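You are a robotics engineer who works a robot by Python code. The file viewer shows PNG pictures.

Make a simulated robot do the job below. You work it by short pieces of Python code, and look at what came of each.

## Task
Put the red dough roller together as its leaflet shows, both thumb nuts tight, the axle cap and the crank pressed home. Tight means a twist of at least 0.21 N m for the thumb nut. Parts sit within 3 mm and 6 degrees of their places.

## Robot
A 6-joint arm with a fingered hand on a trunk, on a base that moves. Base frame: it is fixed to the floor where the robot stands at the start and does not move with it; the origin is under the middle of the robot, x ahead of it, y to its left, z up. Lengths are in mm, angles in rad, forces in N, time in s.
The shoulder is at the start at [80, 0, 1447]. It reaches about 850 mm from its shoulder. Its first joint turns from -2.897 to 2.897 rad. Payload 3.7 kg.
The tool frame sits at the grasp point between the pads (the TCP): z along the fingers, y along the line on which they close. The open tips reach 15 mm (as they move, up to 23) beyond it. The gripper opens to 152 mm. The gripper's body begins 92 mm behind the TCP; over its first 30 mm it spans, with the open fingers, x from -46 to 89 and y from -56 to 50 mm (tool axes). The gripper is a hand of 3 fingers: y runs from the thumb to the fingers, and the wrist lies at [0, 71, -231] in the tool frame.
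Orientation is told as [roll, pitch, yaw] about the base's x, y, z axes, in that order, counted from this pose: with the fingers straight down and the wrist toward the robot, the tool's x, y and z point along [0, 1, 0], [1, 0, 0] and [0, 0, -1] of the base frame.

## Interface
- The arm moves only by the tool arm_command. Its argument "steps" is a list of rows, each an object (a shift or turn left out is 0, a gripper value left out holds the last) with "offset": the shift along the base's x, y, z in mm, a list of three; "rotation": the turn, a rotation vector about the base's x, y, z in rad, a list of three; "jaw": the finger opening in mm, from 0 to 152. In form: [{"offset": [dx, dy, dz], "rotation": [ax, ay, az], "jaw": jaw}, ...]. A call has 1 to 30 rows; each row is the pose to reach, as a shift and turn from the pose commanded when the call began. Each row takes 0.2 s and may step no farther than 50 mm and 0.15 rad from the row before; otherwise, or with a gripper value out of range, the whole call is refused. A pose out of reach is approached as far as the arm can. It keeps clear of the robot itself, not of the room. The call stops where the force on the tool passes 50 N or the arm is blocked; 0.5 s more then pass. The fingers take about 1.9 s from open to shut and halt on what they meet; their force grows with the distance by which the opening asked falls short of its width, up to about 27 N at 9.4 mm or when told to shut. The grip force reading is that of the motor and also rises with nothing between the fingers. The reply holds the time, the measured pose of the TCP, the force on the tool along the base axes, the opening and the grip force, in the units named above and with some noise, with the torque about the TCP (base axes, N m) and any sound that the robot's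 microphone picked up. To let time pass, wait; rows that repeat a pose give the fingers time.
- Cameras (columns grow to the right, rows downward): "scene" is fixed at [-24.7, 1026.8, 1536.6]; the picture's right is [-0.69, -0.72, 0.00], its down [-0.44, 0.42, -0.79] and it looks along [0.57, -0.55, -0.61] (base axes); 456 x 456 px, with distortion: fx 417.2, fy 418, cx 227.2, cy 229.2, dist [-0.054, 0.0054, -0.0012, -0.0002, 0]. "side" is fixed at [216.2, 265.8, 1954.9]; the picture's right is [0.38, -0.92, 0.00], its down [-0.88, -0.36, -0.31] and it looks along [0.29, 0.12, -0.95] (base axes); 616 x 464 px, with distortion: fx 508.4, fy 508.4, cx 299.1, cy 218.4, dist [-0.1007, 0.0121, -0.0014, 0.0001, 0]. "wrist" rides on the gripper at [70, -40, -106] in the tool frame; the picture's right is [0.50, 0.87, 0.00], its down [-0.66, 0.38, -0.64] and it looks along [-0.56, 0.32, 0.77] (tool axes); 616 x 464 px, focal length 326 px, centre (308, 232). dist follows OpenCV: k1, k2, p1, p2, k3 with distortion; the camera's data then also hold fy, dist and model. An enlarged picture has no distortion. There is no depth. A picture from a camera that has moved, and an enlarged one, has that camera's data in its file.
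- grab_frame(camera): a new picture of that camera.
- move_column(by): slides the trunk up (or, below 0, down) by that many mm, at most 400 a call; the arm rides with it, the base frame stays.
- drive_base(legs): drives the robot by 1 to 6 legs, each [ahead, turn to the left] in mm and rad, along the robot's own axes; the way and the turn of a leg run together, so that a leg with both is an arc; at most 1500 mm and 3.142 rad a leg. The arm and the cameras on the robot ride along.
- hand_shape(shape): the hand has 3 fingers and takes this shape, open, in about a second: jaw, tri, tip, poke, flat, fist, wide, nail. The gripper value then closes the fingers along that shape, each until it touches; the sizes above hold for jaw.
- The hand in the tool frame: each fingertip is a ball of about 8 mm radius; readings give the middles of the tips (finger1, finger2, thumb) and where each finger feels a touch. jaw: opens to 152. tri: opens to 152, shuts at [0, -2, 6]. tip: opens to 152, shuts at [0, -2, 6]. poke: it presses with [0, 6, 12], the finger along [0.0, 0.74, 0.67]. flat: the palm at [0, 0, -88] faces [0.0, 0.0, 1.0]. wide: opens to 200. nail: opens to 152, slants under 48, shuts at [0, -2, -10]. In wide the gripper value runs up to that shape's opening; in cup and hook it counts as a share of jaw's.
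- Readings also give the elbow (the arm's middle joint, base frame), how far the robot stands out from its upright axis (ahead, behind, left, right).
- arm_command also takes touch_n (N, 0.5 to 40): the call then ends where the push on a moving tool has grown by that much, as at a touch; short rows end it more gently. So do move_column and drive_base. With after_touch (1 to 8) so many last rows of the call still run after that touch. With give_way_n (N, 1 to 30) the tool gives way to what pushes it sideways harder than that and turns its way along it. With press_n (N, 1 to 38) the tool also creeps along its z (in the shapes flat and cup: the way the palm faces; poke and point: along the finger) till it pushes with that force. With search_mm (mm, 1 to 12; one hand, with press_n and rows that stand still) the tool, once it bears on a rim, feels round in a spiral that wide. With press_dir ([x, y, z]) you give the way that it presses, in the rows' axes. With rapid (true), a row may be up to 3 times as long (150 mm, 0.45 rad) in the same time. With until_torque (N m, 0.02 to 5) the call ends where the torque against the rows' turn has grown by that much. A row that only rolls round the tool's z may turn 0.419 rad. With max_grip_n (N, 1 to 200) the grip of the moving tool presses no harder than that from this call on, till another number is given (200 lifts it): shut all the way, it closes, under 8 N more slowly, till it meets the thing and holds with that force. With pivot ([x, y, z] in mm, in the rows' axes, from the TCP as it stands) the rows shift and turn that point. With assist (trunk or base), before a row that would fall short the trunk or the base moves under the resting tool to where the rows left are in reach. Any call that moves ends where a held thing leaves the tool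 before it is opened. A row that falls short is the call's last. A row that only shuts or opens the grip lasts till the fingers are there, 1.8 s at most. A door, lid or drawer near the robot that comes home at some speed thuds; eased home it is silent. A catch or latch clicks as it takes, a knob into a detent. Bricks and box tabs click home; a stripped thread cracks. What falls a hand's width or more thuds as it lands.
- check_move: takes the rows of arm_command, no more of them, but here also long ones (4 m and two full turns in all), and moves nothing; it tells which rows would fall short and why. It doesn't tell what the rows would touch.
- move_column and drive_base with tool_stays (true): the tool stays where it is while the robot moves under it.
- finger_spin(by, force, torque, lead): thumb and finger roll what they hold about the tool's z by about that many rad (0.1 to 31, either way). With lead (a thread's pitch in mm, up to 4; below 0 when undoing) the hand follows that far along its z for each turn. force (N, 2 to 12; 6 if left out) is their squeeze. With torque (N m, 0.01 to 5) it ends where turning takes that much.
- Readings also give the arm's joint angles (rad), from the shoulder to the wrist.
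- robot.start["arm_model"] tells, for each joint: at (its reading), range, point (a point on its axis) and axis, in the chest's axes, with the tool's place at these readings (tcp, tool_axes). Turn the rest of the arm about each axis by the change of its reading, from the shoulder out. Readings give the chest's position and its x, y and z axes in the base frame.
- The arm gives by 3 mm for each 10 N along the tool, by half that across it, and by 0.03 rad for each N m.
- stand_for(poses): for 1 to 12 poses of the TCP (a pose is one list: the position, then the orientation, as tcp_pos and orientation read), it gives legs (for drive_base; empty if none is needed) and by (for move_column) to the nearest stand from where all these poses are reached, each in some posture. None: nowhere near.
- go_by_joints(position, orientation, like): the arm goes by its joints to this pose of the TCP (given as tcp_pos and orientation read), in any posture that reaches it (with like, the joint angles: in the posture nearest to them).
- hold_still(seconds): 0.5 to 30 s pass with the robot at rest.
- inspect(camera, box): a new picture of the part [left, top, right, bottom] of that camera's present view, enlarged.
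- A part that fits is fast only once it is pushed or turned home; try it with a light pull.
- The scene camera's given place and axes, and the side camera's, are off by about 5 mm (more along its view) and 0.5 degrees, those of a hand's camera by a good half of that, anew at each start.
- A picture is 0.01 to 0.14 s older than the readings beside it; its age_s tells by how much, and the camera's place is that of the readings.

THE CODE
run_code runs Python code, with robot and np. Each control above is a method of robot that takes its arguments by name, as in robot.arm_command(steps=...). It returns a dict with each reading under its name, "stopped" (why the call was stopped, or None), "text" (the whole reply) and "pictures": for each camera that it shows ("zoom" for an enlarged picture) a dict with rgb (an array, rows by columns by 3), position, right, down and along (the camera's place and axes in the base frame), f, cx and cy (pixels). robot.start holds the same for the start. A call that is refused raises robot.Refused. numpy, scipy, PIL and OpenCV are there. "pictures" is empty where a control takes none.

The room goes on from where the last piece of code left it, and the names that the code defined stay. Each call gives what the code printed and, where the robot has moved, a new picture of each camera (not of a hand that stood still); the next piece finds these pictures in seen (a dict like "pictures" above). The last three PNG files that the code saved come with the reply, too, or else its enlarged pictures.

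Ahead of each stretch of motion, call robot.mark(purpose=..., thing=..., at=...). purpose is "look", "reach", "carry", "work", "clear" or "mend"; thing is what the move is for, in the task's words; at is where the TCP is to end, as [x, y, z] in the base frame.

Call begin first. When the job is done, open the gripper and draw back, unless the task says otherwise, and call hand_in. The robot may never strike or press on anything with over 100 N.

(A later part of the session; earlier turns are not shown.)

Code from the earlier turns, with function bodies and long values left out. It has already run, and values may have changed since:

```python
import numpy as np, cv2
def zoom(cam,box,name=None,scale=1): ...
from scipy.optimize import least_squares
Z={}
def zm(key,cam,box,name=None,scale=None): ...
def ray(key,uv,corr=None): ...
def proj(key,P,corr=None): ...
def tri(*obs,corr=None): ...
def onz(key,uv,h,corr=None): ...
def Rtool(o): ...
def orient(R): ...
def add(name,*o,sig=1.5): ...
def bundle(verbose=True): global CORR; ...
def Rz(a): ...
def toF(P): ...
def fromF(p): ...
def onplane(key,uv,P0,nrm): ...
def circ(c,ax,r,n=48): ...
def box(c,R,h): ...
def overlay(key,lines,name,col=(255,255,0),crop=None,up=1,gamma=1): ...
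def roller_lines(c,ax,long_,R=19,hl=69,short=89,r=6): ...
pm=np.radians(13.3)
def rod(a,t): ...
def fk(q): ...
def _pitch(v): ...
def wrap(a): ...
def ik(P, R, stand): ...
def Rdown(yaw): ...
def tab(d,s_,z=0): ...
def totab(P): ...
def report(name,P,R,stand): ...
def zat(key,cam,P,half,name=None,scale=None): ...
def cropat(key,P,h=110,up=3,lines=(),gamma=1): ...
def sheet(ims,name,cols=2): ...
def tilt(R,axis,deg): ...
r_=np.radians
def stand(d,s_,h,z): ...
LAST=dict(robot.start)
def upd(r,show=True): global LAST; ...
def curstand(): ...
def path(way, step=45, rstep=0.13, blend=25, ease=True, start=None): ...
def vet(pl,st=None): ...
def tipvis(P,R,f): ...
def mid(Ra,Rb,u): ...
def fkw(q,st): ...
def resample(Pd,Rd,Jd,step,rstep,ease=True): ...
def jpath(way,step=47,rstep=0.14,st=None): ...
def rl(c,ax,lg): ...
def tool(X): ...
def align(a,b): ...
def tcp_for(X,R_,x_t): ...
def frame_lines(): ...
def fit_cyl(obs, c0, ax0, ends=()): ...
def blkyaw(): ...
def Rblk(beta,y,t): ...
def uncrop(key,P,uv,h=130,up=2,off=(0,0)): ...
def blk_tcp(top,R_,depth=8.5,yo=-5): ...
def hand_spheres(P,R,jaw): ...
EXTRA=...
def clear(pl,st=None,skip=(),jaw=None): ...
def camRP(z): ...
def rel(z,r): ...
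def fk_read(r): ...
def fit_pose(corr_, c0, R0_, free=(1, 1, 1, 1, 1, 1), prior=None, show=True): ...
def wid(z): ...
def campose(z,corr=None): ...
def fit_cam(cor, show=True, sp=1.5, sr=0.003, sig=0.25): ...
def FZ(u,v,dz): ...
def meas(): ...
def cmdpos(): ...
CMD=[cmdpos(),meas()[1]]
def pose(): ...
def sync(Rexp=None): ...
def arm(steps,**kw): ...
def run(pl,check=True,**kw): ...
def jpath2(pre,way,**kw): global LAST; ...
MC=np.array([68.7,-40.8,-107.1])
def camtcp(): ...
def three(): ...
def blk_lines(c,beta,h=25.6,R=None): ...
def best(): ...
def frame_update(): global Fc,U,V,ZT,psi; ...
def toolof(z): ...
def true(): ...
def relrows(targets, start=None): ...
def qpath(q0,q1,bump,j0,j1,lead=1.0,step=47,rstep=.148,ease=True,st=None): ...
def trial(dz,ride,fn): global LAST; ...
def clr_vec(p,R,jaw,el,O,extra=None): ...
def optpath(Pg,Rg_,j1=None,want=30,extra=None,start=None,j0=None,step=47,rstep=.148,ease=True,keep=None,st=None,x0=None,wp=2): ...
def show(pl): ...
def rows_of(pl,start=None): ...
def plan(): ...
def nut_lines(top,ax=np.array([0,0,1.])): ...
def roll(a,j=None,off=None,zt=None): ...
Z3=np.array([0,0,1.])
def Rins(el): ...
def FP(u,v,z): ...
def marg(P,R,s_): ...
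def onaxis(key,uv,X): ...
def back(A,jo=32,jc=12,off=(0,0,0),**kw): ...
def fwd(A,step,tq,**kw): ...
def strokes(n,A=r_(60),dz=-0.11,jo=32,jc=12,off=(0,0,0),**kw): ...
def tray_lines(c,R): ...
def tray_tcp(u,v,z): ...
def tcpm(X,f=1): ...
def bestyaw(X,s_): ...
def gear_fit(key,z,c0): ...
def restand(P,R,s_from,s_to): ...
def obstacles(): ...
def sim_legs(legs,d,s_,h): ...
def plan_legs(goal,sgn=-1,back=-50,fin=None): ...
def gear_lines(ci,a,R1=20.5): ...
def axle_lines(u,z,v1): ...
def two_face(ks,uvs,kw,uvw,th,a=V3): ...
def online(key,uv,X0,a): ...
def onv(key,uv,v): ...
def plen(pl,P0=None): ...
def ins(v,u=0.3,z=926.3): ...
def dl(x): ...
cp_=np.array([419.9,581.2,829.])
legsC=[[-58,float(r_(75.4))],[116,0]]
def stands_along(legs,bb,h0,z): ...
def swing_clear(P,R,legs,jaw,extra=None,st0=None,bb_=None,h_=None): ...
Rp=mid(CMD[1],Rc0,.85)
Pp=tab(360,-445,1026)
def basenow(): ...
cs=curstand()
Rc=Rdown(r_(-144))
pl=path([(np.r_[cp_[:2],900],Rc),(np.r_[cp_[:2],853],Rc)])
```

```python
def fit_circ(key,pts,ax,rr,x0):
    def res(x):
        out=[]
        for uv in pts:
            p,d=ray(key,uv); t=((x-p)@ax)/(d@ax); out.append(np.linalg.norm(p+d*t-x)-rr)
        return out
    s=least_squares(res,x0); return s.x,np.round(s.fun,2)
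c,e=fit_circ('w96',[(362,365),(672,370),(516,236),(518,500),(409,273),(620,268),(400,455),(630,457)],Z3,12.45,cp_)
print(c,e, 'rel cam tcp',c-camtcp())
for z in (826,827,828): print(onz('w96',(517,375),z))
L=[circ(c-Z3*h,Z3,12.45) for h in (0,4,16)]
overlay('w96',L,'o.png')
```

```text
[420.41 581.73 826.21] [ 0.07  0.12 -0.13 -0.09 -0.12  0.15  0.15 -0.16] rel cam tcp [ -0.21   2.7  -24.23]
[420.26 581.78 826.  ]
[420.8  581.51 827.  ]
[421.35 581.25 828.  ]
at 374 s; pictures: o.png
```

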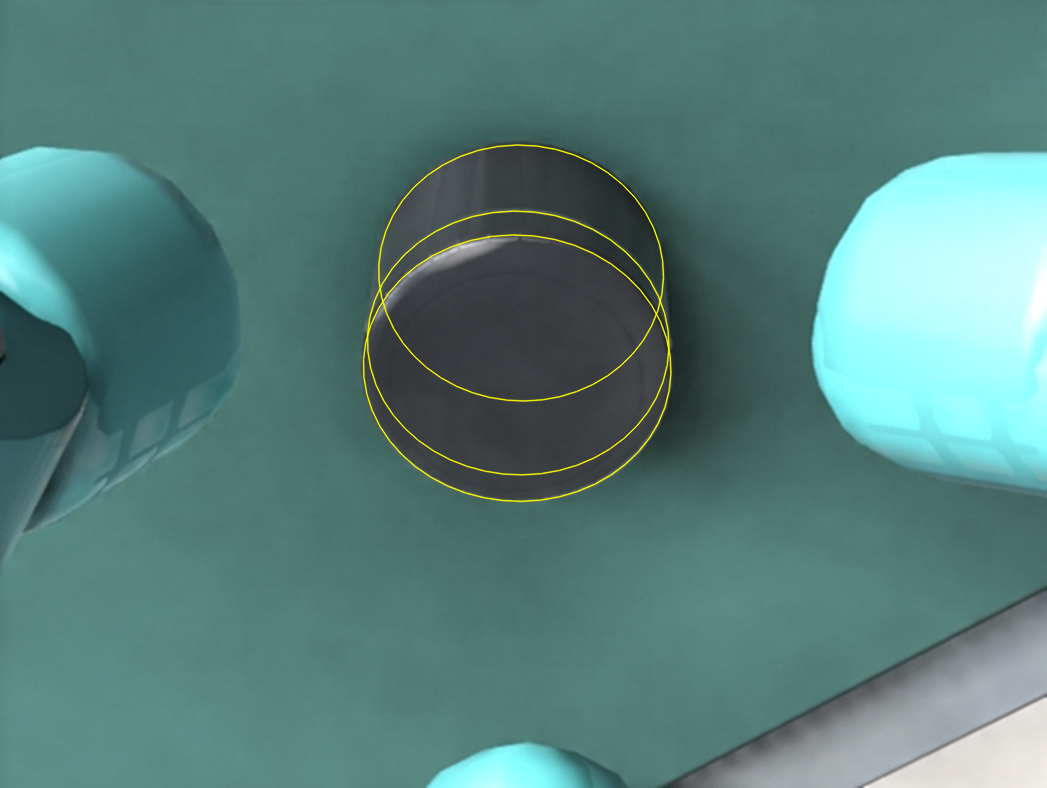

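```python
off=np.array([-0.2,2.3,-24.2])
robot.mark(purpose='reach',thing='axle cap',at=[float(a) for a in CMD[0]+off])
rows=[{'offset':[-0.2,2.3,-12.],'jaw':42.},{'offset':[-0.2,2.3,-20.],'jaw':39.},{'offset':off.tolist(),'jaw':37.}]
r=arm(rows,touch_n=3); three()
zat('w97','wrist',cp_,90,'w97.png')
```

```text
t 375.8 tcp [420.4, 583.0, 830.1] o [0.0, -0.004, -2.513] F [-0.1, 0.2, -0.4] T [-0.02, 0.02, 0.02] w 37.1 gf 0.1 
  tips [[23.8, 13.4, 6.1], [-23.3, 13.1, 6.0], [0.1, -27.5, 5.6]] q [0.007, 1.08, 0.0, 0.965, -0.435, -1.491, -2.515] chest z 1100.8 
  stopped: None {"joints allow a turn about the tool's z of": [0.524, -0.349]}
  cmd [419.3  583.45 828.7 ] meas-cmd [ 1.1  -0.45  1.4 ]
  cmd [419.3  583.45 828.7 ] meas-cmd [ 1.1  -0.45  1.4 ] cam-cmd [-0.64 -2.57  1.37] fk-cmd [-0.05 -2.31 -0.14]
at 376 s; pictures: scene, wrist, side, w97.png
```

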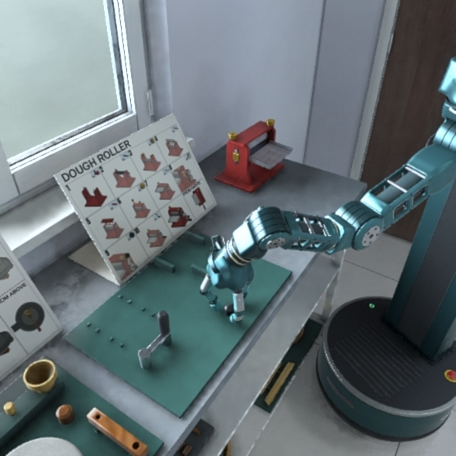

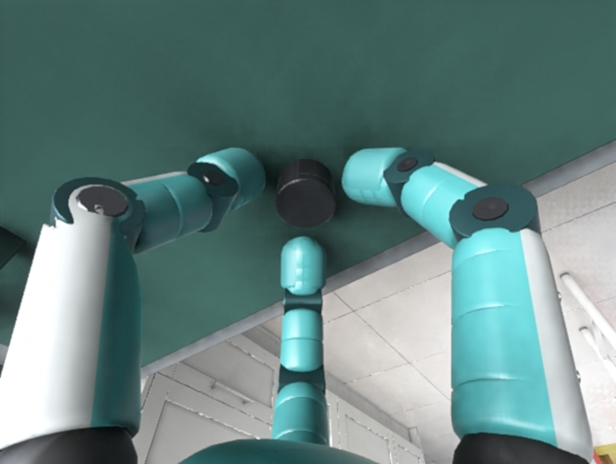

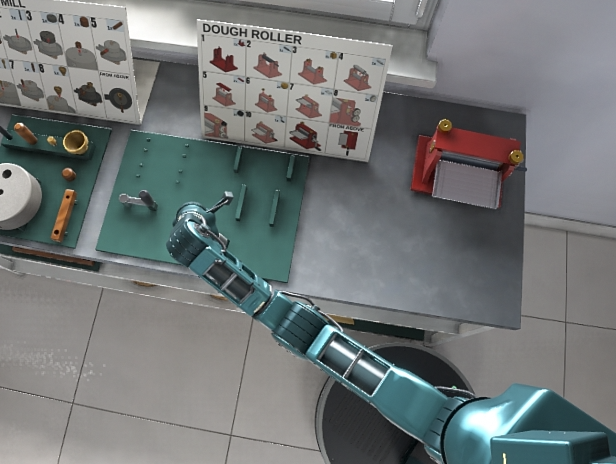

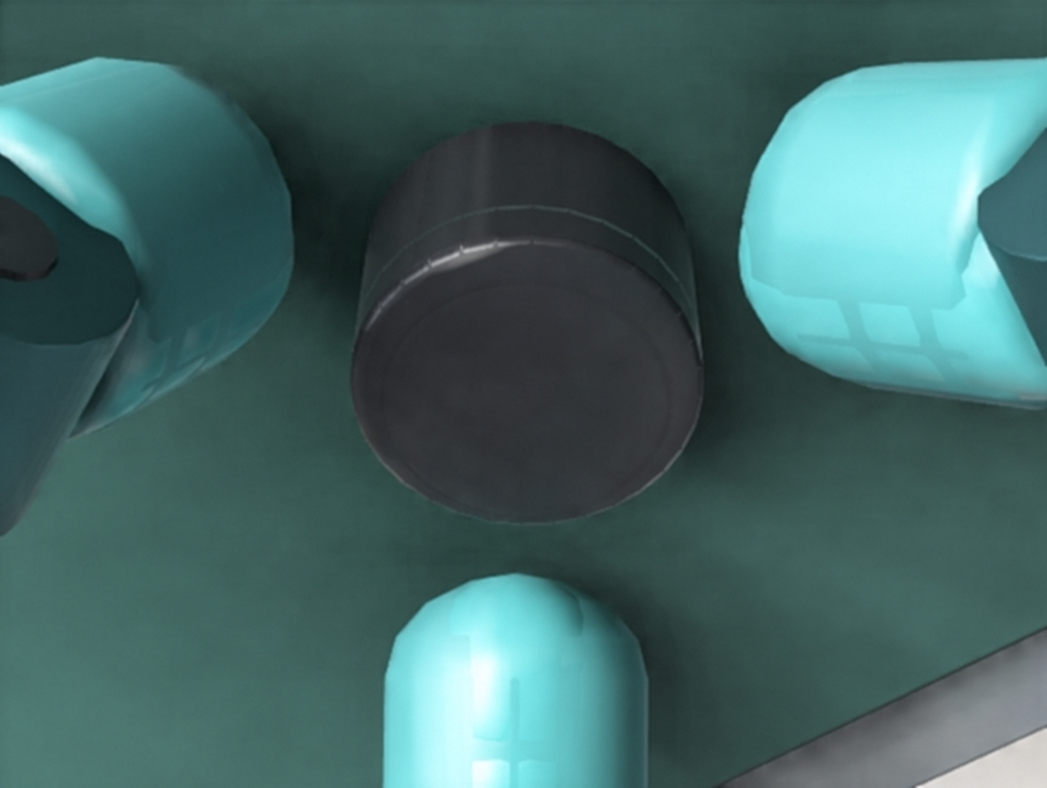

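```python
c,e=fit_circ('w97',[(351,378),(704,378),(527,240),(528,523),(430,267),(640,275),(400,481),(660,476)],Z3,12.45,cp_)
def campos(key): return np.array(Z[key]['position'])-CMD[1]@MC
print(c,e,'rel cam tcp',c-campos('w97'), 'tool',CMD[1].T@(c-campos('w97')))
L=[circ(c-Z3*h,Z3,12.45) for h in (0,4,16)]
overlay('w97',L,'o.png')
```

```text
[419.04 581.19 827.53] [ 0.16  0.17  0.01 -0.23 -0.21 -0.02  0.13 -0.02] rel cam tcp [ 0.38  0.31 -2.54] tool [-0.02 -0.49  2.54]
at 376 s; pictures: o.png
```

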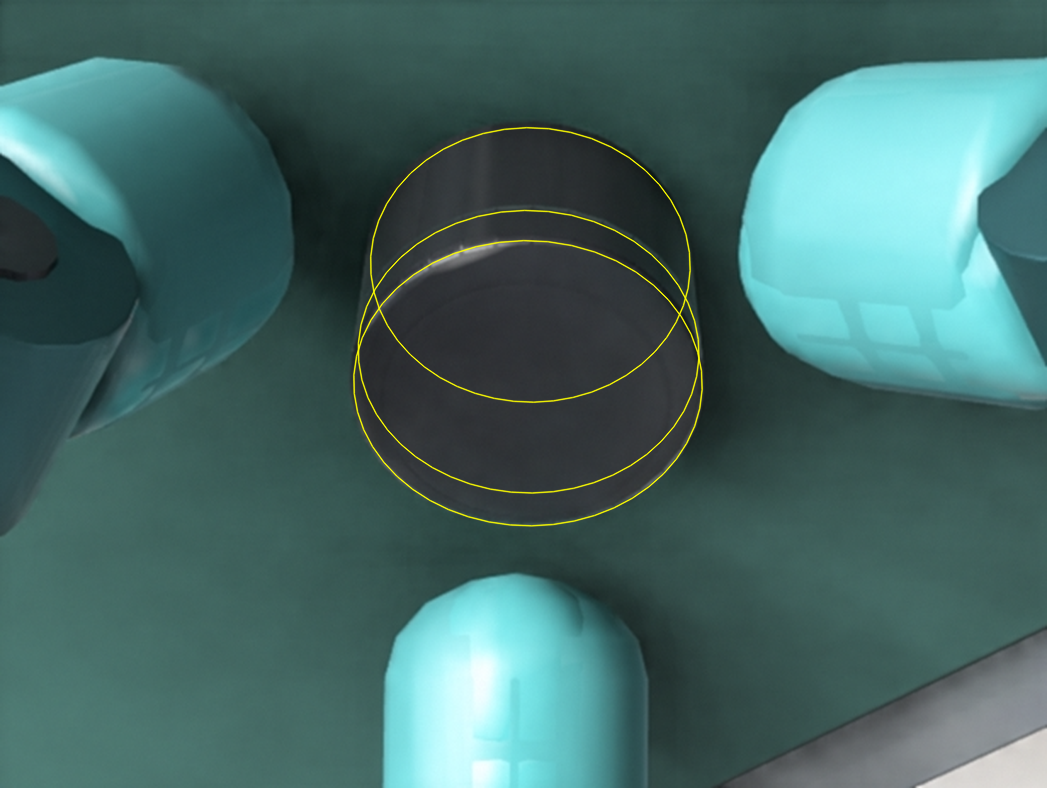

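```python
r=arm([{'offset':[0,0,-3.0],'jaw':34.},{'offset':[0,0,-3.0],'jaw':30.},{'offset':[0,0,-3.0],'jaw':0.}],max_grip_n=14); three()
zat('w98','wrist',cp_,90,'w98.png')
```

```text
t 377.1 tcp [419.7, 583.2, 826.9] o [0.0, -0.002, -2.513] F [0.3, -0.6, 0.7] T [-0.03, -0.03, -0.01] w 30.8 gf 13.9 
  tips [[16.2, 8.8, 3.7], [-13.7, 7.3, 2.9], [-0.3, -20.3, 3.7]] q [0.005, 1.077, 0.0, 0.962, -0.435, -1.484, -2.512] chest z 1100.8 
  stopped: None {'mean force': [0.04, 0.07, -0.72], 'touch': [[12.1, 5.0, 3.0], [-8.2, 4.8, 3.3], [2.0, -13.9, 4.3]], "joints allow a turn about the tool's z of": [0.524, -0.349]}
  cmd [419.11 583.11 825.9 ] meas-cmd [0.59 0.09 1.  ]
  cmd [419.11 583.11 825.9 ] meas-cmd [0.59 0.09 1.  ] cam-cmd [-1.86 -1.54 -0.63] fk-cmd [-0.98 -1.09  0.29]
at 377 s; pictures: scene, wrist, side, w98.png
```

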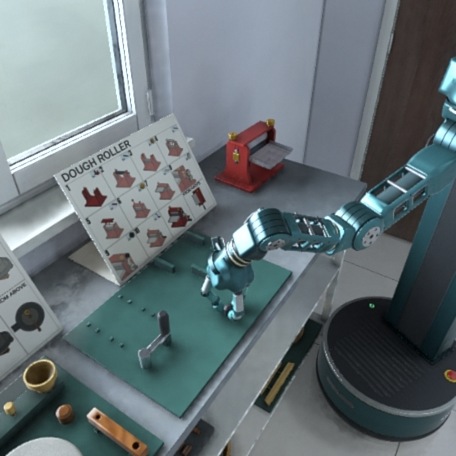

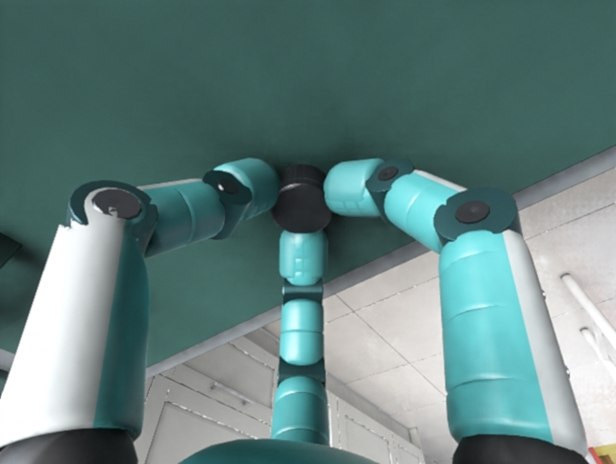

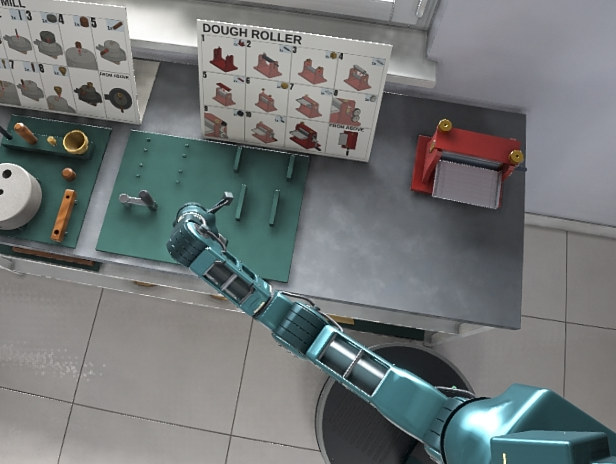

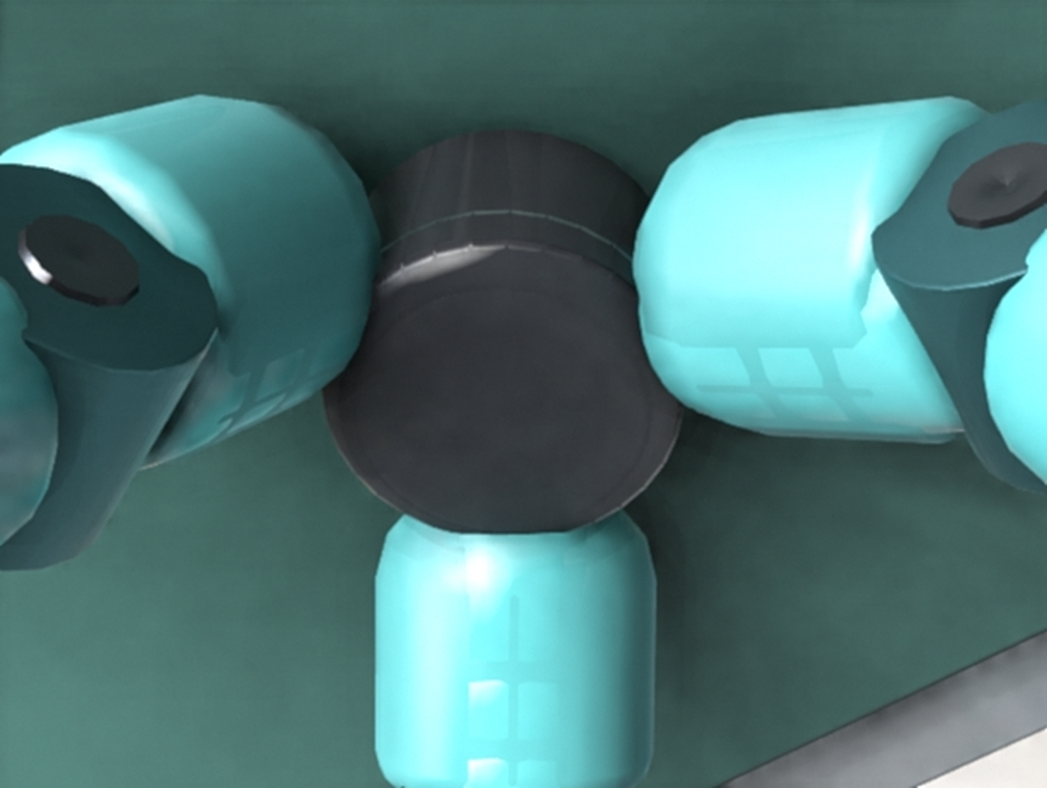

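```python
c,e=fit_circ('w98',[(323,392),(684,410),(505,244),(505,535),(402,266),(600,266),(380,497),(630,503)],Z3,12.45,cp_)
print(c,e,'tool',CMD[1].T@(c-campos('w98')))
L=[circ(c-Z3*h,Z3,12.45) for h in (0,4.3,16.3)]
overlay('w98',L,'o.png')
bb,h0=basenow(); cs=curstand()
def dl(x): return [[x[0],0],[x[1],r_(-10.5-h0)]]
x=least_squares(lambda x: sim_legs(dl(x),bb[0],bb[1],h0)[-1,:2]-[-281,-217],[-100,50]).x
legsB=[[float(a),float(b)] for a,b in dl(x)]; print(legsB)
stI=stands_along(legsB,bb,h0,cs[3])[-1]
Ri=Rins(30)
capS=(np.array([[0,0,8.]]),np.array([15.]))
_,Rc0=restand(cp_,CMD[1],cs,stI)
for P in (tab(370,-390,1030),tab(385,-360,1030),tab(385,-400,1030)):
    for k in (.6,.75,.9):
        R=mid(Ri,Rc0,k); p2,R2=restand(P,R,stI,cs); m,D,b=marg(p2,R2,cs)
        print(totab(P),k,'m %.2f D %.0f'%(m,D),totab(p2).round(),swing_clear(p2,R2,legsB,26,capS))
report('ins',FP(1,-140,926),Ri,stI)
```

```text
[419.92 582.54 828.92] [-0.03 -0.12 -0.07 -0.24  0.08  0.01  0.08  0.27] tool [ 0.79 -2.72 -3.65]
[[-109.6727662620433, 0.0], [48.009740395408734, -1.297130780944159]]
[ 370. -390. 1030.] 0.6 m 0.16 D 571 [  61.  438. 1030.] {'topplate': (48, 29), 'nutR': (36, 9), 'nutL': (33, 29)}
[ 370. -390. 1030.] 0.75 m 0.11 D 562 [  61.  438. 1030.] {'topplate': (47, 38), 'nutR': (37, 9), 'nutL': (34, 38)}
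[ 370. -390. 1030.] 0.9 m 0.11 D 557 [  61.  438. 1030.] {'topplate': (47, 38), 'nutR': (39, 9), 'nutL': (33, 38)}
[ 385. -360. 1030.] 0.6 m 0.18 D 572 [  36.  461. 1030.] {'topplate': (48, 29), 'nutR': (40, 9), 'nutL': (31, 29)}
[ 385. -360. 1030.] 0.75 m 0.13 D 566 [  36.  461. 1030.] {'topplate': (47, 38), 'nutR': (41, 9), 'nutL': (33, 29)}
[ 385. -360. 1030.] 0.9 m 0.14 D 564 [  36.  461. 1030.] {'topplate': (47, 38), 'nutR': (42, 9), 'nutL': (33, 38)}
[ 385. -400. 1030.] 0.6 m 0.27 D 588 [  75.  450. 1030.] {'topplate': (48, 29), 'nutR': (44, 9), 'nutL': (31, 29)}
[ 385. -400. 1030.] 0.75 m 0.21 D 579 [  75.  450. 1030.] {'topplate': (47, 38), 'nutR': (45, 9), 'nutL': (32, 38)}
[ 385. -400. 1030.] 0.9 m 0.20 D 574 [  75.  450. 1030.] {'topplate': (47, 38), 'nutR': (46, 9), 'nutL': (31, 38)}
ins D=548 ('q', array([ 0.27,  0.83,  1.13,  1.19, -1.5 , -2.29]), 'm 0.50', 'el', array([  50., -354.,  895.])) flip m -0.54
at 377 s; pictures: o.png
```

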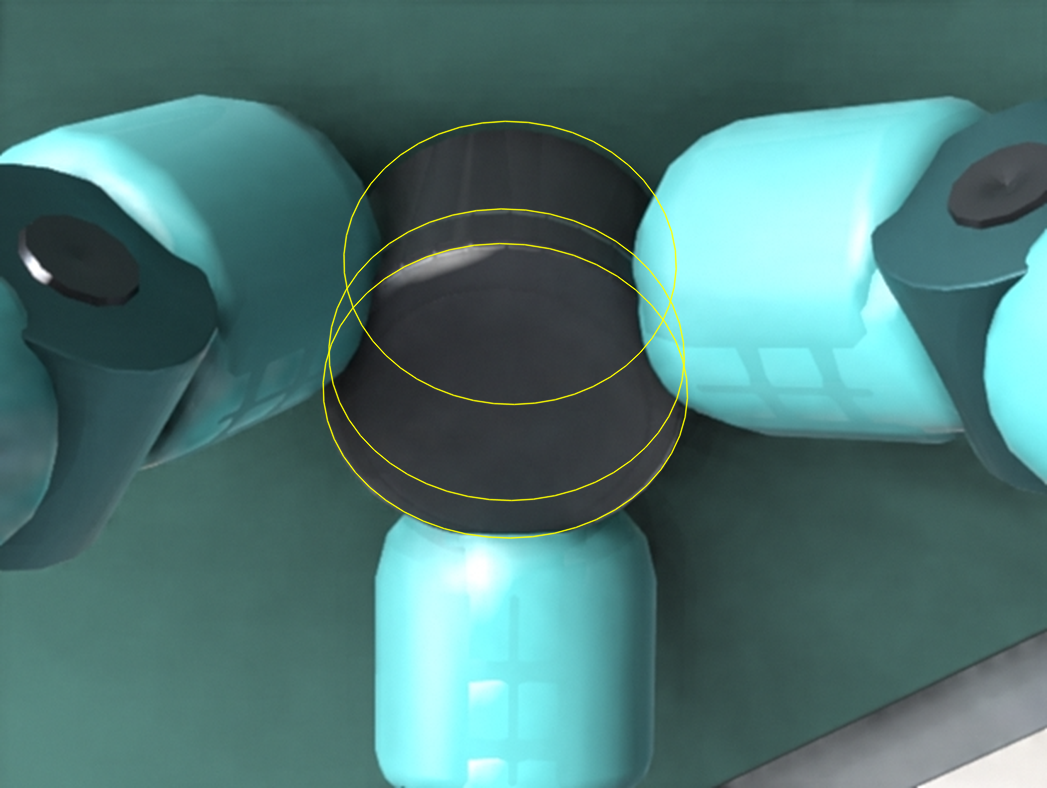

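```python
EXTRA.pop('cap',None)
R=mid(Ri,Rc0,.65); p2,R2=restand(tab(380,-375,1030),R,stI,cs)
robot.mark(purpose='carry',thing='axle cap',at=[float(a) for a in FP(1,-116,926)])
pl=path([(CMD[0]+[0,0,35],None),(p2,R2)]); show(pl)
r=run(pl); print(swing_clear(CMD[0],CMD[1],legsB,26,capS))
zat('w99','wrist',CMD[0],90,'w99.png'); zat('c99','scene',CMD[0]+CMD[1]@[0,0,5],18,'c99.png'); zat('s99','side',CMD[0]+CMD[1]@[0,0,5],22,'s99.png')
```

```text
rows 7 Dmax 571 joint margin 0.16 max dq 0.13 lowest elbow [-99. 223. 981.]
clear {'table': (6, 0, 29)}
[[  75.   72.   67.   62.   57.   52.   49.]
 [ 471.  469.  465.  461.  457.  454.  452.]
 [ 845.  880.  914.  947.  980. 1013. 1030.]]
t 379.1 tcp [401.6, 559.3, 1029.4] o [-0.455, -0.319, -2.341] F [-0.3, -0.5, 0.1] T [0.01, -0.04, 0.0] w 30.6 gf 14.4 
  tips [[16.2, 8.8, 3.7], [-13.7, 7.3, 2.9], [-0.3, -20.3, 3.7]] q [0.225, 1.422, 0.0, 0.944, 0.201, -1.847, -2.478] chest z 1100.8 
  stopped: None {'touch': [[11.2, 5.6, 3.1], [-7.9, 4.8, 3.4], [1.6, -14.2, 3.9]], "joints allow a turn about the tool's z of": [0.698, -0.698]}
  cmd [ 398.56  558.35 1030.14] meas-cmd [ 3.04  0.95 -0.74]
{'topplate': (48, 38), 'nutR': (38, 9), 'nutL': (32, 29)}
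at 379 s; pictures: scene, wrist, side, w99.png, c99.png, s99.png
```

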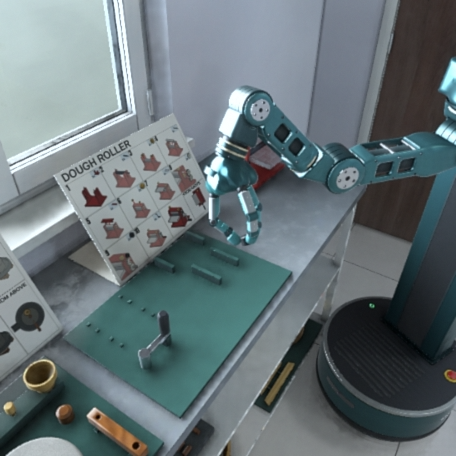

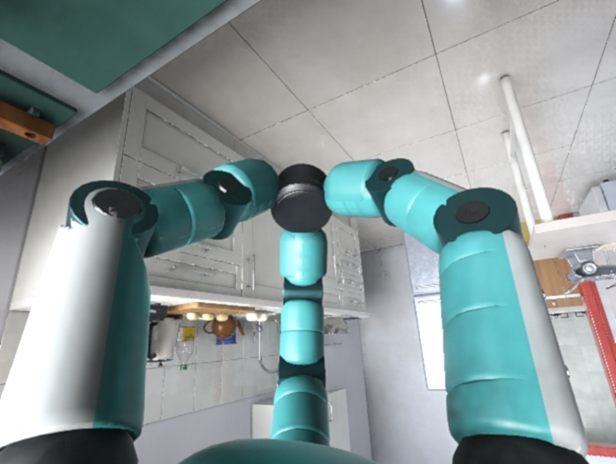

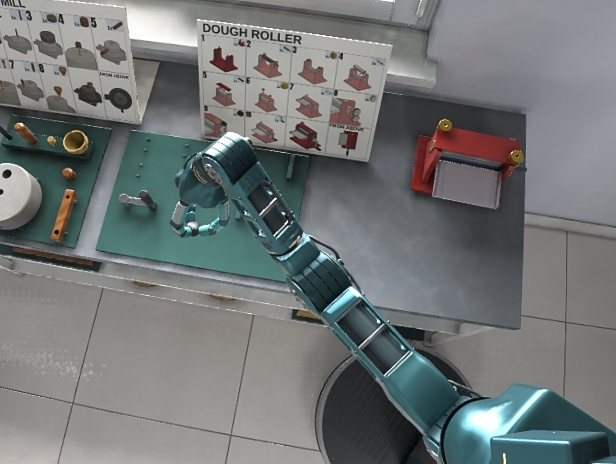

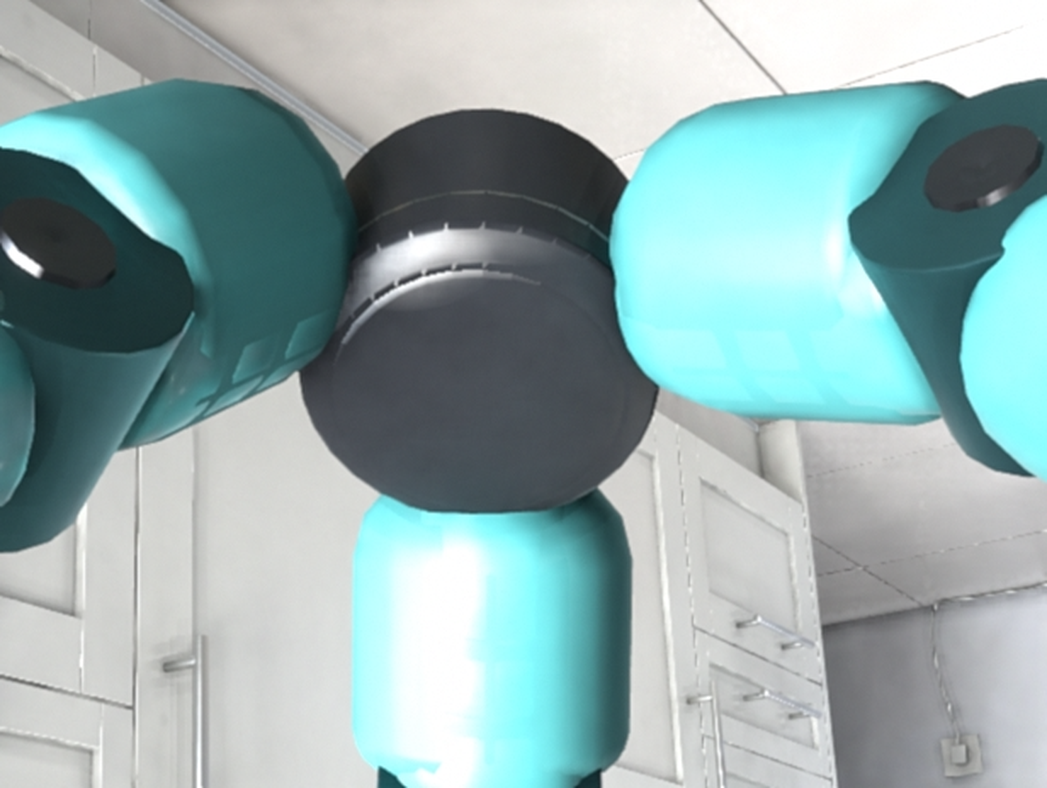

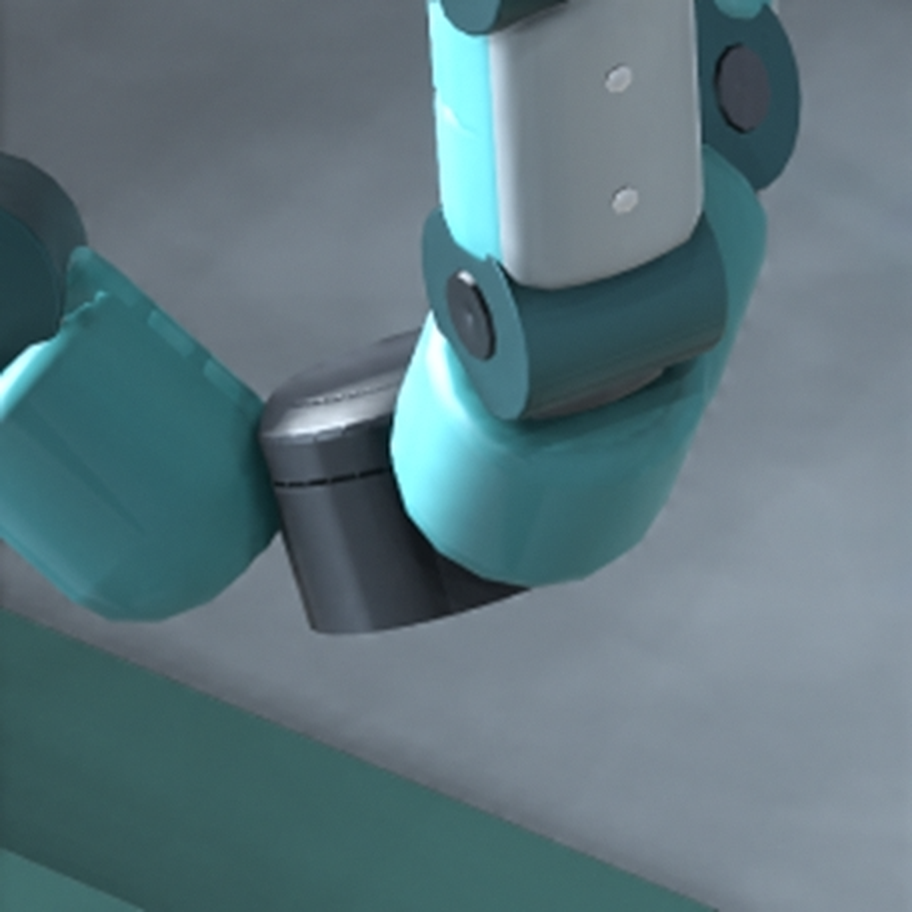

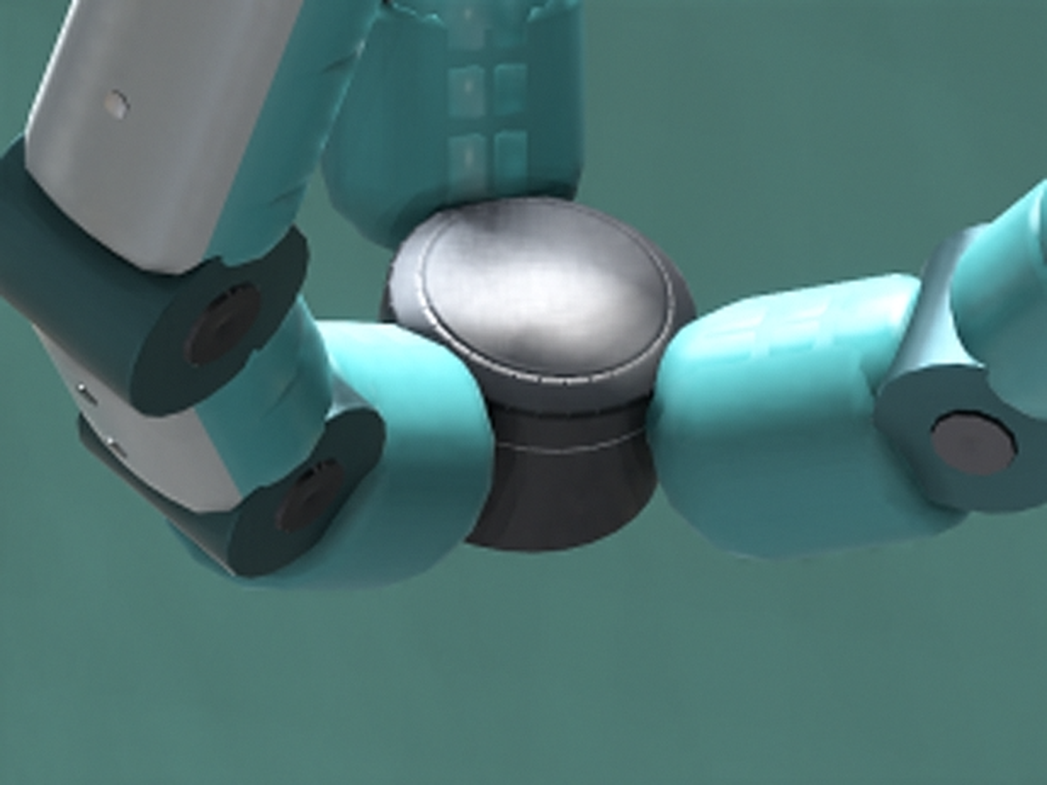

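```python
def pdist(key,C,uv):
    Q=proj(key,C); A=Q[:-1];B=Q[1:]; uv=np.array(uv,float); d=B-A
    t=np.clip(((uv-A)*d).sum(1)/np.maximum((d*d).sum(1),1e-9),0,1); N=A+d*t[:,None]; e=np.linalg.norm(N-uv,axis=1); i=e.argmin()
    cen=Q[:-1].mean(0); return e[i]*np.sign(np.linalg.norm(uv-cen)-np.linalg.norm(N[i]-cen))
matobs={'c94':{'bot':[(457,745),(350,716),(565,715),(300,660)],'line':[(457,637),(360,612),(560,610)],'rim':[(457,602),(291,475),(627,475),(360,578),(560,575)],'ring':[(322,455),(457,560),(355,519),(592,460)]},
 's94':{'bot':[(540,567),(668,445),(620,538),(460,541)],'line':[(530,539),(600,514)],'rim':[(386,410),(643,400),(515,282),(515,527),(600,497),(430,497)],'ring':[(515,297),(613,385),(411,400),(512,496)]},
 'w97':{'bot':[(530,122),(430,152),(630,155)],'line':[(527,206),(440,224),(630,238)],'rim':[(351,378),(704,378),(527,240),(528,523),(430,267),(640,275),(400,481),(660,476)],'ring':[(527,282)]}}
def capc(c,a,g): return {'rim':circ(c,a,g[0],96),'line':circ(c+a*g[1],a,g[0],96),'bot':circ(c+a*g[2],a,g[0],96),'ring':circ(c-a*g[3],a,g[4],96)}
def res(x):
    out=[]
    for k,o in matobs.items():
        c=x[:3]+(x[8:11] if k[0]=='w' else 0); Cs=capc(c,-Z3,x[3:8])
        for n,pts in o.items(): out+=[pdist(k,Cs[n],uv) for uv in pts]
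    return np.array(out)
s=least_squares(res,np.r_[cp_[:2],827.5,12.5,4.2,16.5,1.6,10,0,0,0],diff_step=None,loss='soft_l1',f_scale=2); gC=s.x[3:8]; print(s.x,np.abs(s.fun).mean())
print('rim in tool (w97)',CMD[1].T@np.zeros(3), s.x[:3]+s.x[8:11]-(np.array(Z['w97']['position'])-Rc@MC))
hobs={'w99':{'bot':[(485,110),(420,122),(370,152),(560,124),(610,163)],'line':[(485,191),(420,201),(560,205),(600,232)],'rim':[(485,226),(420,232),(380,247),(560,242),(303,390),(655,410),(340,462),(620,467)],'ring':[(485,266),(420,273),(373,300),(540,283)]},
 'c99':{'bot':[(312,629),(360,632),(440,616),(525,590)],'line':[(276,484),(330,481),(385,472)],'rim':[(262,436),(320,437),(385,422)]},
 's99':{'bot':[(470,541),(535,551),(600,537),(650,497)],'line':[(500,447),(560,451),(620,440)],'rim':[(500,410),(560,415),(630,400),(388,280),(694,305)],'ring':[(545,380),(422,270),(671,305),(540,200),(460,345),(630,364)]}}
def fitcap(hobs,Rt,free_w=True):
    def ax(x): a=Rt@np.array([x[3],x[4],1]); return a/np.linalg.norm(a)
    def res(x):
        out=[]
        for k,o in hobs.items():
            c=x[:3]+(x[5:8] if k[0]=='w' else 0); Cs=capc(c,ax(x),gC)
            for n,pts in o.items(): out+=[pdist(k,Cs[n],uv) for uv in pts]
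        return np.r_[out,x[5:8]*.3]
    s=least_squares(res,np.r_[meas()[0],0,0,0,0,0],x_scale=[1,1,1,.02,.02,1,1,1],loss='soft_l1',f_scale=2); return s.x,ax(s.x),np.abs(s.fun).mean()
x,a,e=fitcap(hobs,CMD[1]); print(x,e,'tilt deg',np.degrees(x[3:5]))
print('tool via wrist',CMD[1].T@(x[:3]+x[5:8]-campos('w99')),'via meas',CMD[1].T@(x[:3]-meas()[0]),'via fk',CMD[1].T@(x[:3]-fk_read(LAST)[0]))
for k in hobs: overlay(k,list(capc(x[:3]+(x[5:8] if k[0]=='w' else 0),a,gC).values()),'o_%s.png'%k)
```

```text
[419.86 581.18 827.42  12.38   4.02  16.     1.71   9.91   0.23  -0.4    1.57] 1.4232540577237762
rim in tool (w97) [0. 0. 0.] [ 1.28 -0.22 -1.01]
[ 402.58  559.33 1030.28   -0.01    0.02    0.92    0.52    0.27] 1.4594952617392498 tilt deg [-0.46  1.25]
tool via wrist [ 0.52 -2.95 -2.34] via meas [ 0.15 -0.39 -1.25] via fk [-1.09 -1.31 -2.05]
at 379 s; pictures: o_w99.png, o_c99.png, o_s99.png
```

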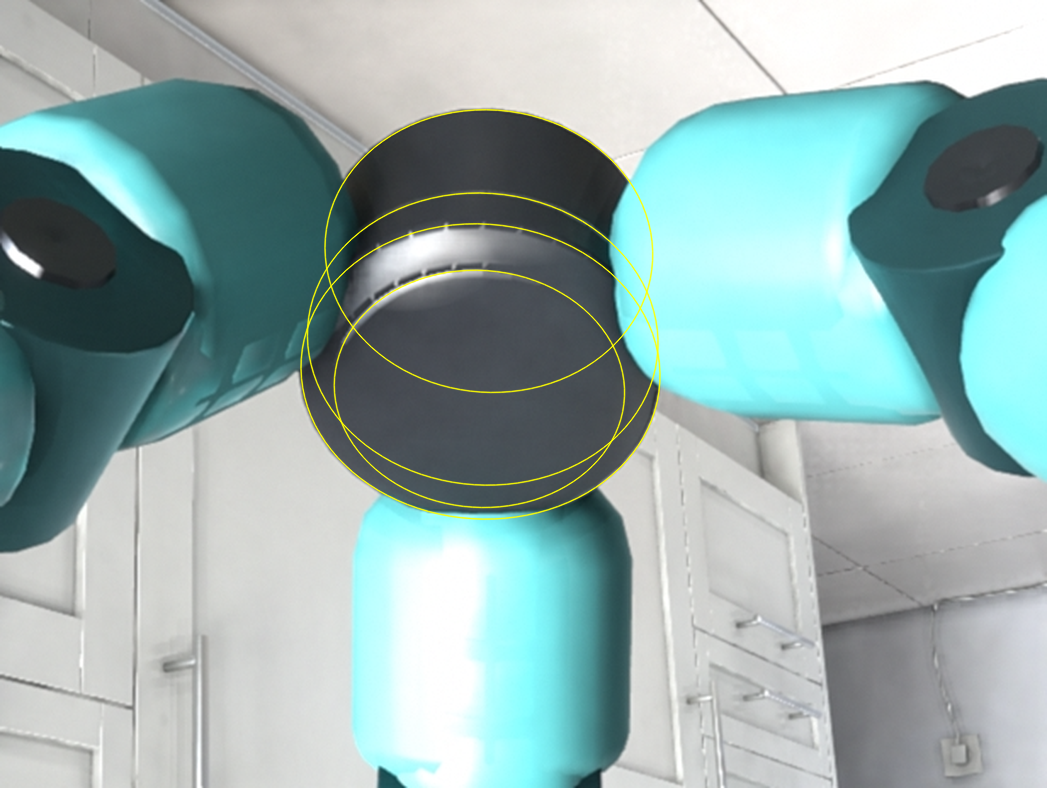

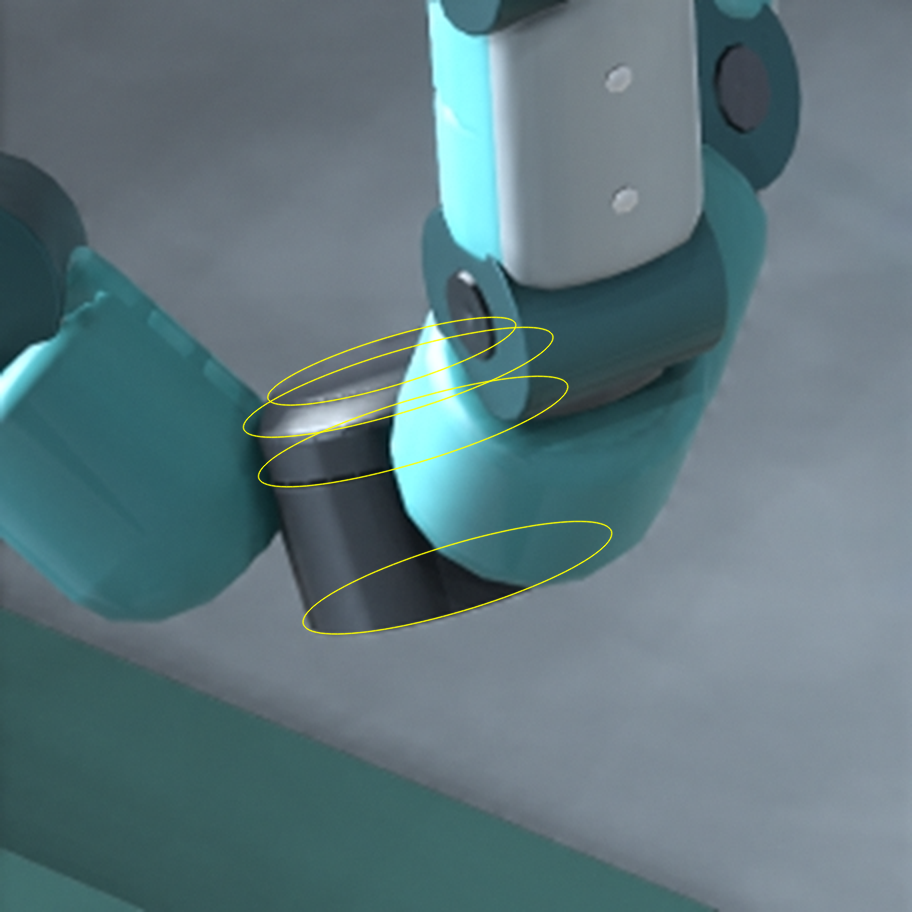

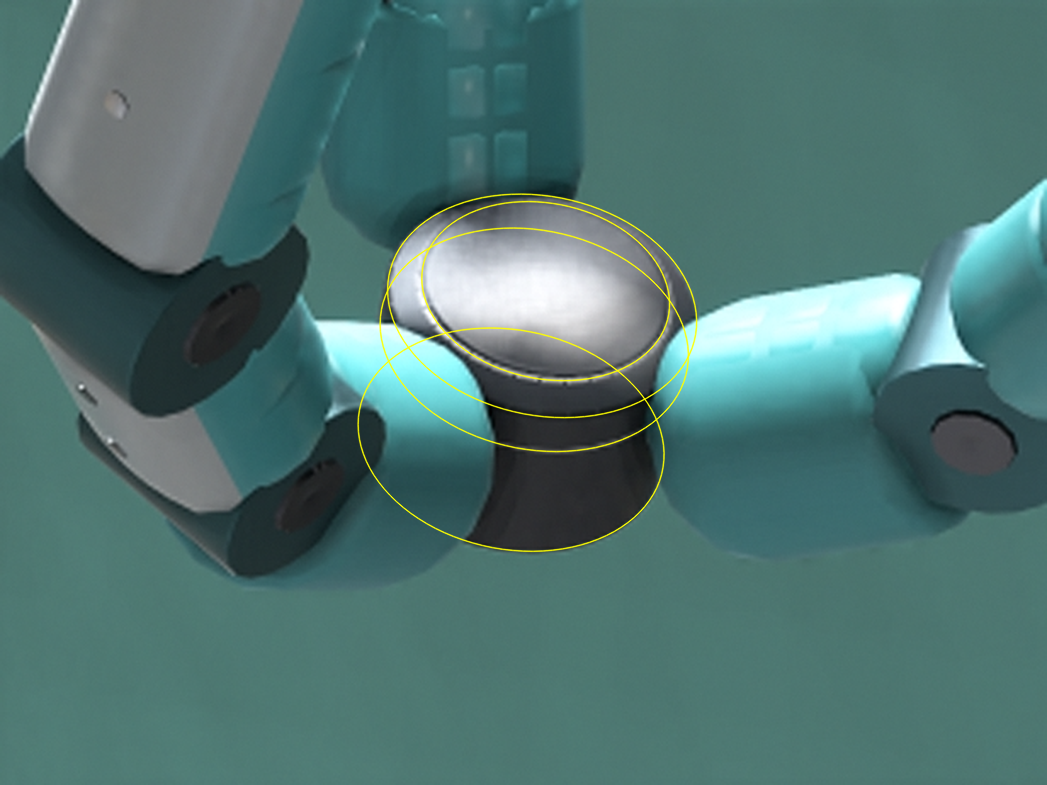

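```python
ci_t=np.array([0.5,-1.8,14.])
r=upd(robot.drive_base(legs=legsB)); sync(None)
print(basenow(), totab(CMD[0]))
cs=curstand(); Ri=Rins(30)
def insC(v,u=0.8,z=926.1): return FP(u,v,z)-Ri@ci_t
for v in (-145,-122,-103): report('ins',insC(v),Ri,cs)
Pq=insC(-146)
pl1=optpath(Pq,Ri,want=26,wp=3,extra=capS,ease=True); pl=pl1+[(insC(-132),Ri,None),(insC(-123),Ri,None)]; show(pl)
print(np.array([toF(p) for p,_,_ in pl]).round().T)
```

```text
t 384.2 tcp [901.4, -182.1, 1030.4] o [-0.459, -0.322, 2.627] F [0.8, -0.5, 0.2] T [0.03, -0.03, 0.03] w 29.2 gf 13.8 
  tips [[14.1, 8.9, 3.1], [-14.6, 8.4, 3.9], [-0.3, -20.3, 3.7]] q [0.225, 1.426, 0.0, 0.934, 0.202, -1.843, -2.478] chest z 1101.3 
  stopped: None {'touch': [[11.2, 4.4, 3.8], [-8.8, 5.0, 3.9], [1.1, -14.8, 4.3]]}
(array([-286.66, -216.9 ]), np.float64(-11.122760378502873)) [ 367.42 -385.22 1029.04]
ins D=563 ('q', array([ 0.29,  0.88,  1.01,  1.2 , -1.5 , -2.36]), 'm 0.50', 'el', array([  48., -366.,  912.])) flip m -0.54
ins D=554 ('q', array([ 0.25,  0.85,  1.09,  1.18, -1.48, -2.3 ]), 'm 0.52', 'el', array([  46., -353.,  902.])) flip m -0.52
ins D=547 ('q', array([ 0.21,  0.82,  1.14,  1.17, -1.47, -2.27]), 'm 0.54', 'el', array([  45., -342.,  895.])) flip m -0.51
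rows 11 Dmax 568 joint margin 0.16 max dq 0.14 lowest elbow [  46. -353.  902.]
clear {'topplate': (29, 10, 19), 'nutR': (28, 10, 19), 'axLo': (16, 10, 28), 'axUp': (13, 10, 29), 'gearLo': (20, 10, 29), 'gearUp': (19, 10, 29)}
[[ 367.  364.  362.  359.  357.  355.  352.  350.  349.  349.  350.]
 [-377. -362. -346. -330. -315. -300. -284. -267. -259. -245. -236.]
 [1022. 1010.  998.  985.  972.  960.  948.  934.  927.  927.  927.]]
[[  23.   20.   16.   13.   11.    8.    4.    1.   -0.   -1.   -1.]
 [-277. -262. -246. -230. -215. -200. -184. -168. -160. -146. -137.]
 [1022. 1010.  998.  985.  972.  960.  948.  934.  927.  927.  927.]]
at 384 s; pictures: scene, wrist, side
```

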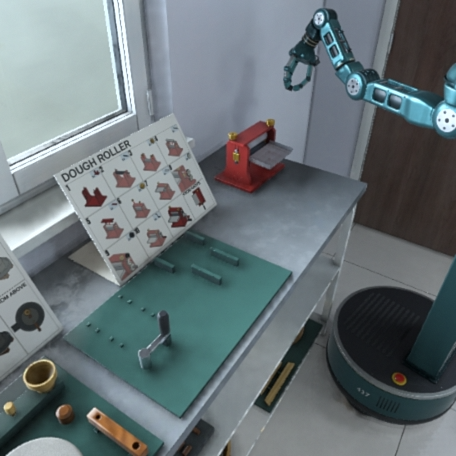

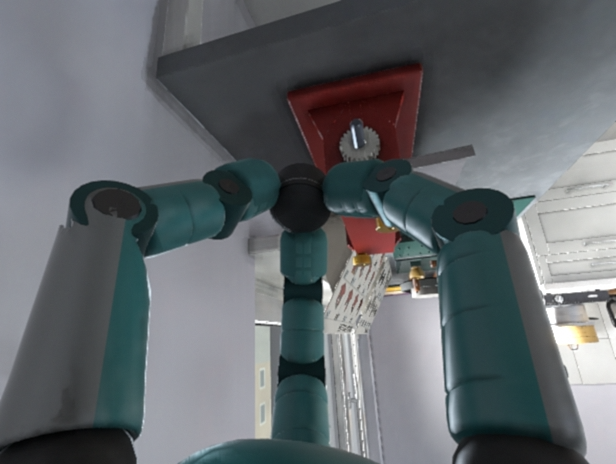

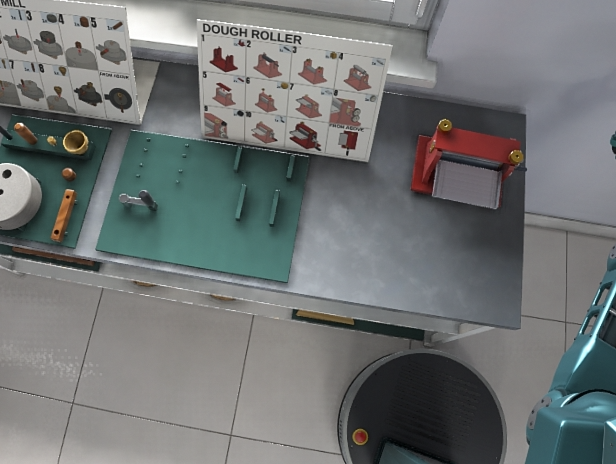

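```python
robot.mark(purpose='carry',thing='axle cap',at=[float(a) for a in insC(-103.5)])
r=run(pl); three()
ci=FP(0.8,-123,926.1)
zat('s100','side',ci,22,'s100.png'); zm('w100','wrist',[190,20,410,270],'w100.png'); zat('c100','scene',ci,16,'c100.png')
```

```text
t 386.9 tcp [849.5, -42.5, 929.5] o [-1.57, -0.528, -2.955] F [-0.2, -0.8, 0.3] T [-0.01, -0.04, 0.02] w 29.5 gf 14.2 
  tips [[14.1, 8.9, 3.1], [-14.6, 8.4, 3.9], [-0.3, -20.3, 3.7]] q [0.248, 0.857, 0.0, 1.082, 1.182, -1.485, -2.3] chest z 1101.3 
  stopped: None {'touch': [[11.3, 5.1, 3.7], [-9.2, 5.4, 3.6], [1.2, -15.5, 3.9]], "joints allow a turn about the tool's z of": [1.047, -0.524]}
  cmd [849.02 -41.76 927.34] meas-cmd [ 0.48 -0.74  2.16]
  cmd [849.02 -41.76 927.34] meas-cmd [ 0.48 -0.74  2.16] cam-cmd [-1.98 -0.28  2.74] fk-cmd [ 1.88 -0.03  3.3 ]
at 387 s; pictures: scene, wrist, side, s100.png, w100.png, c100.png
```

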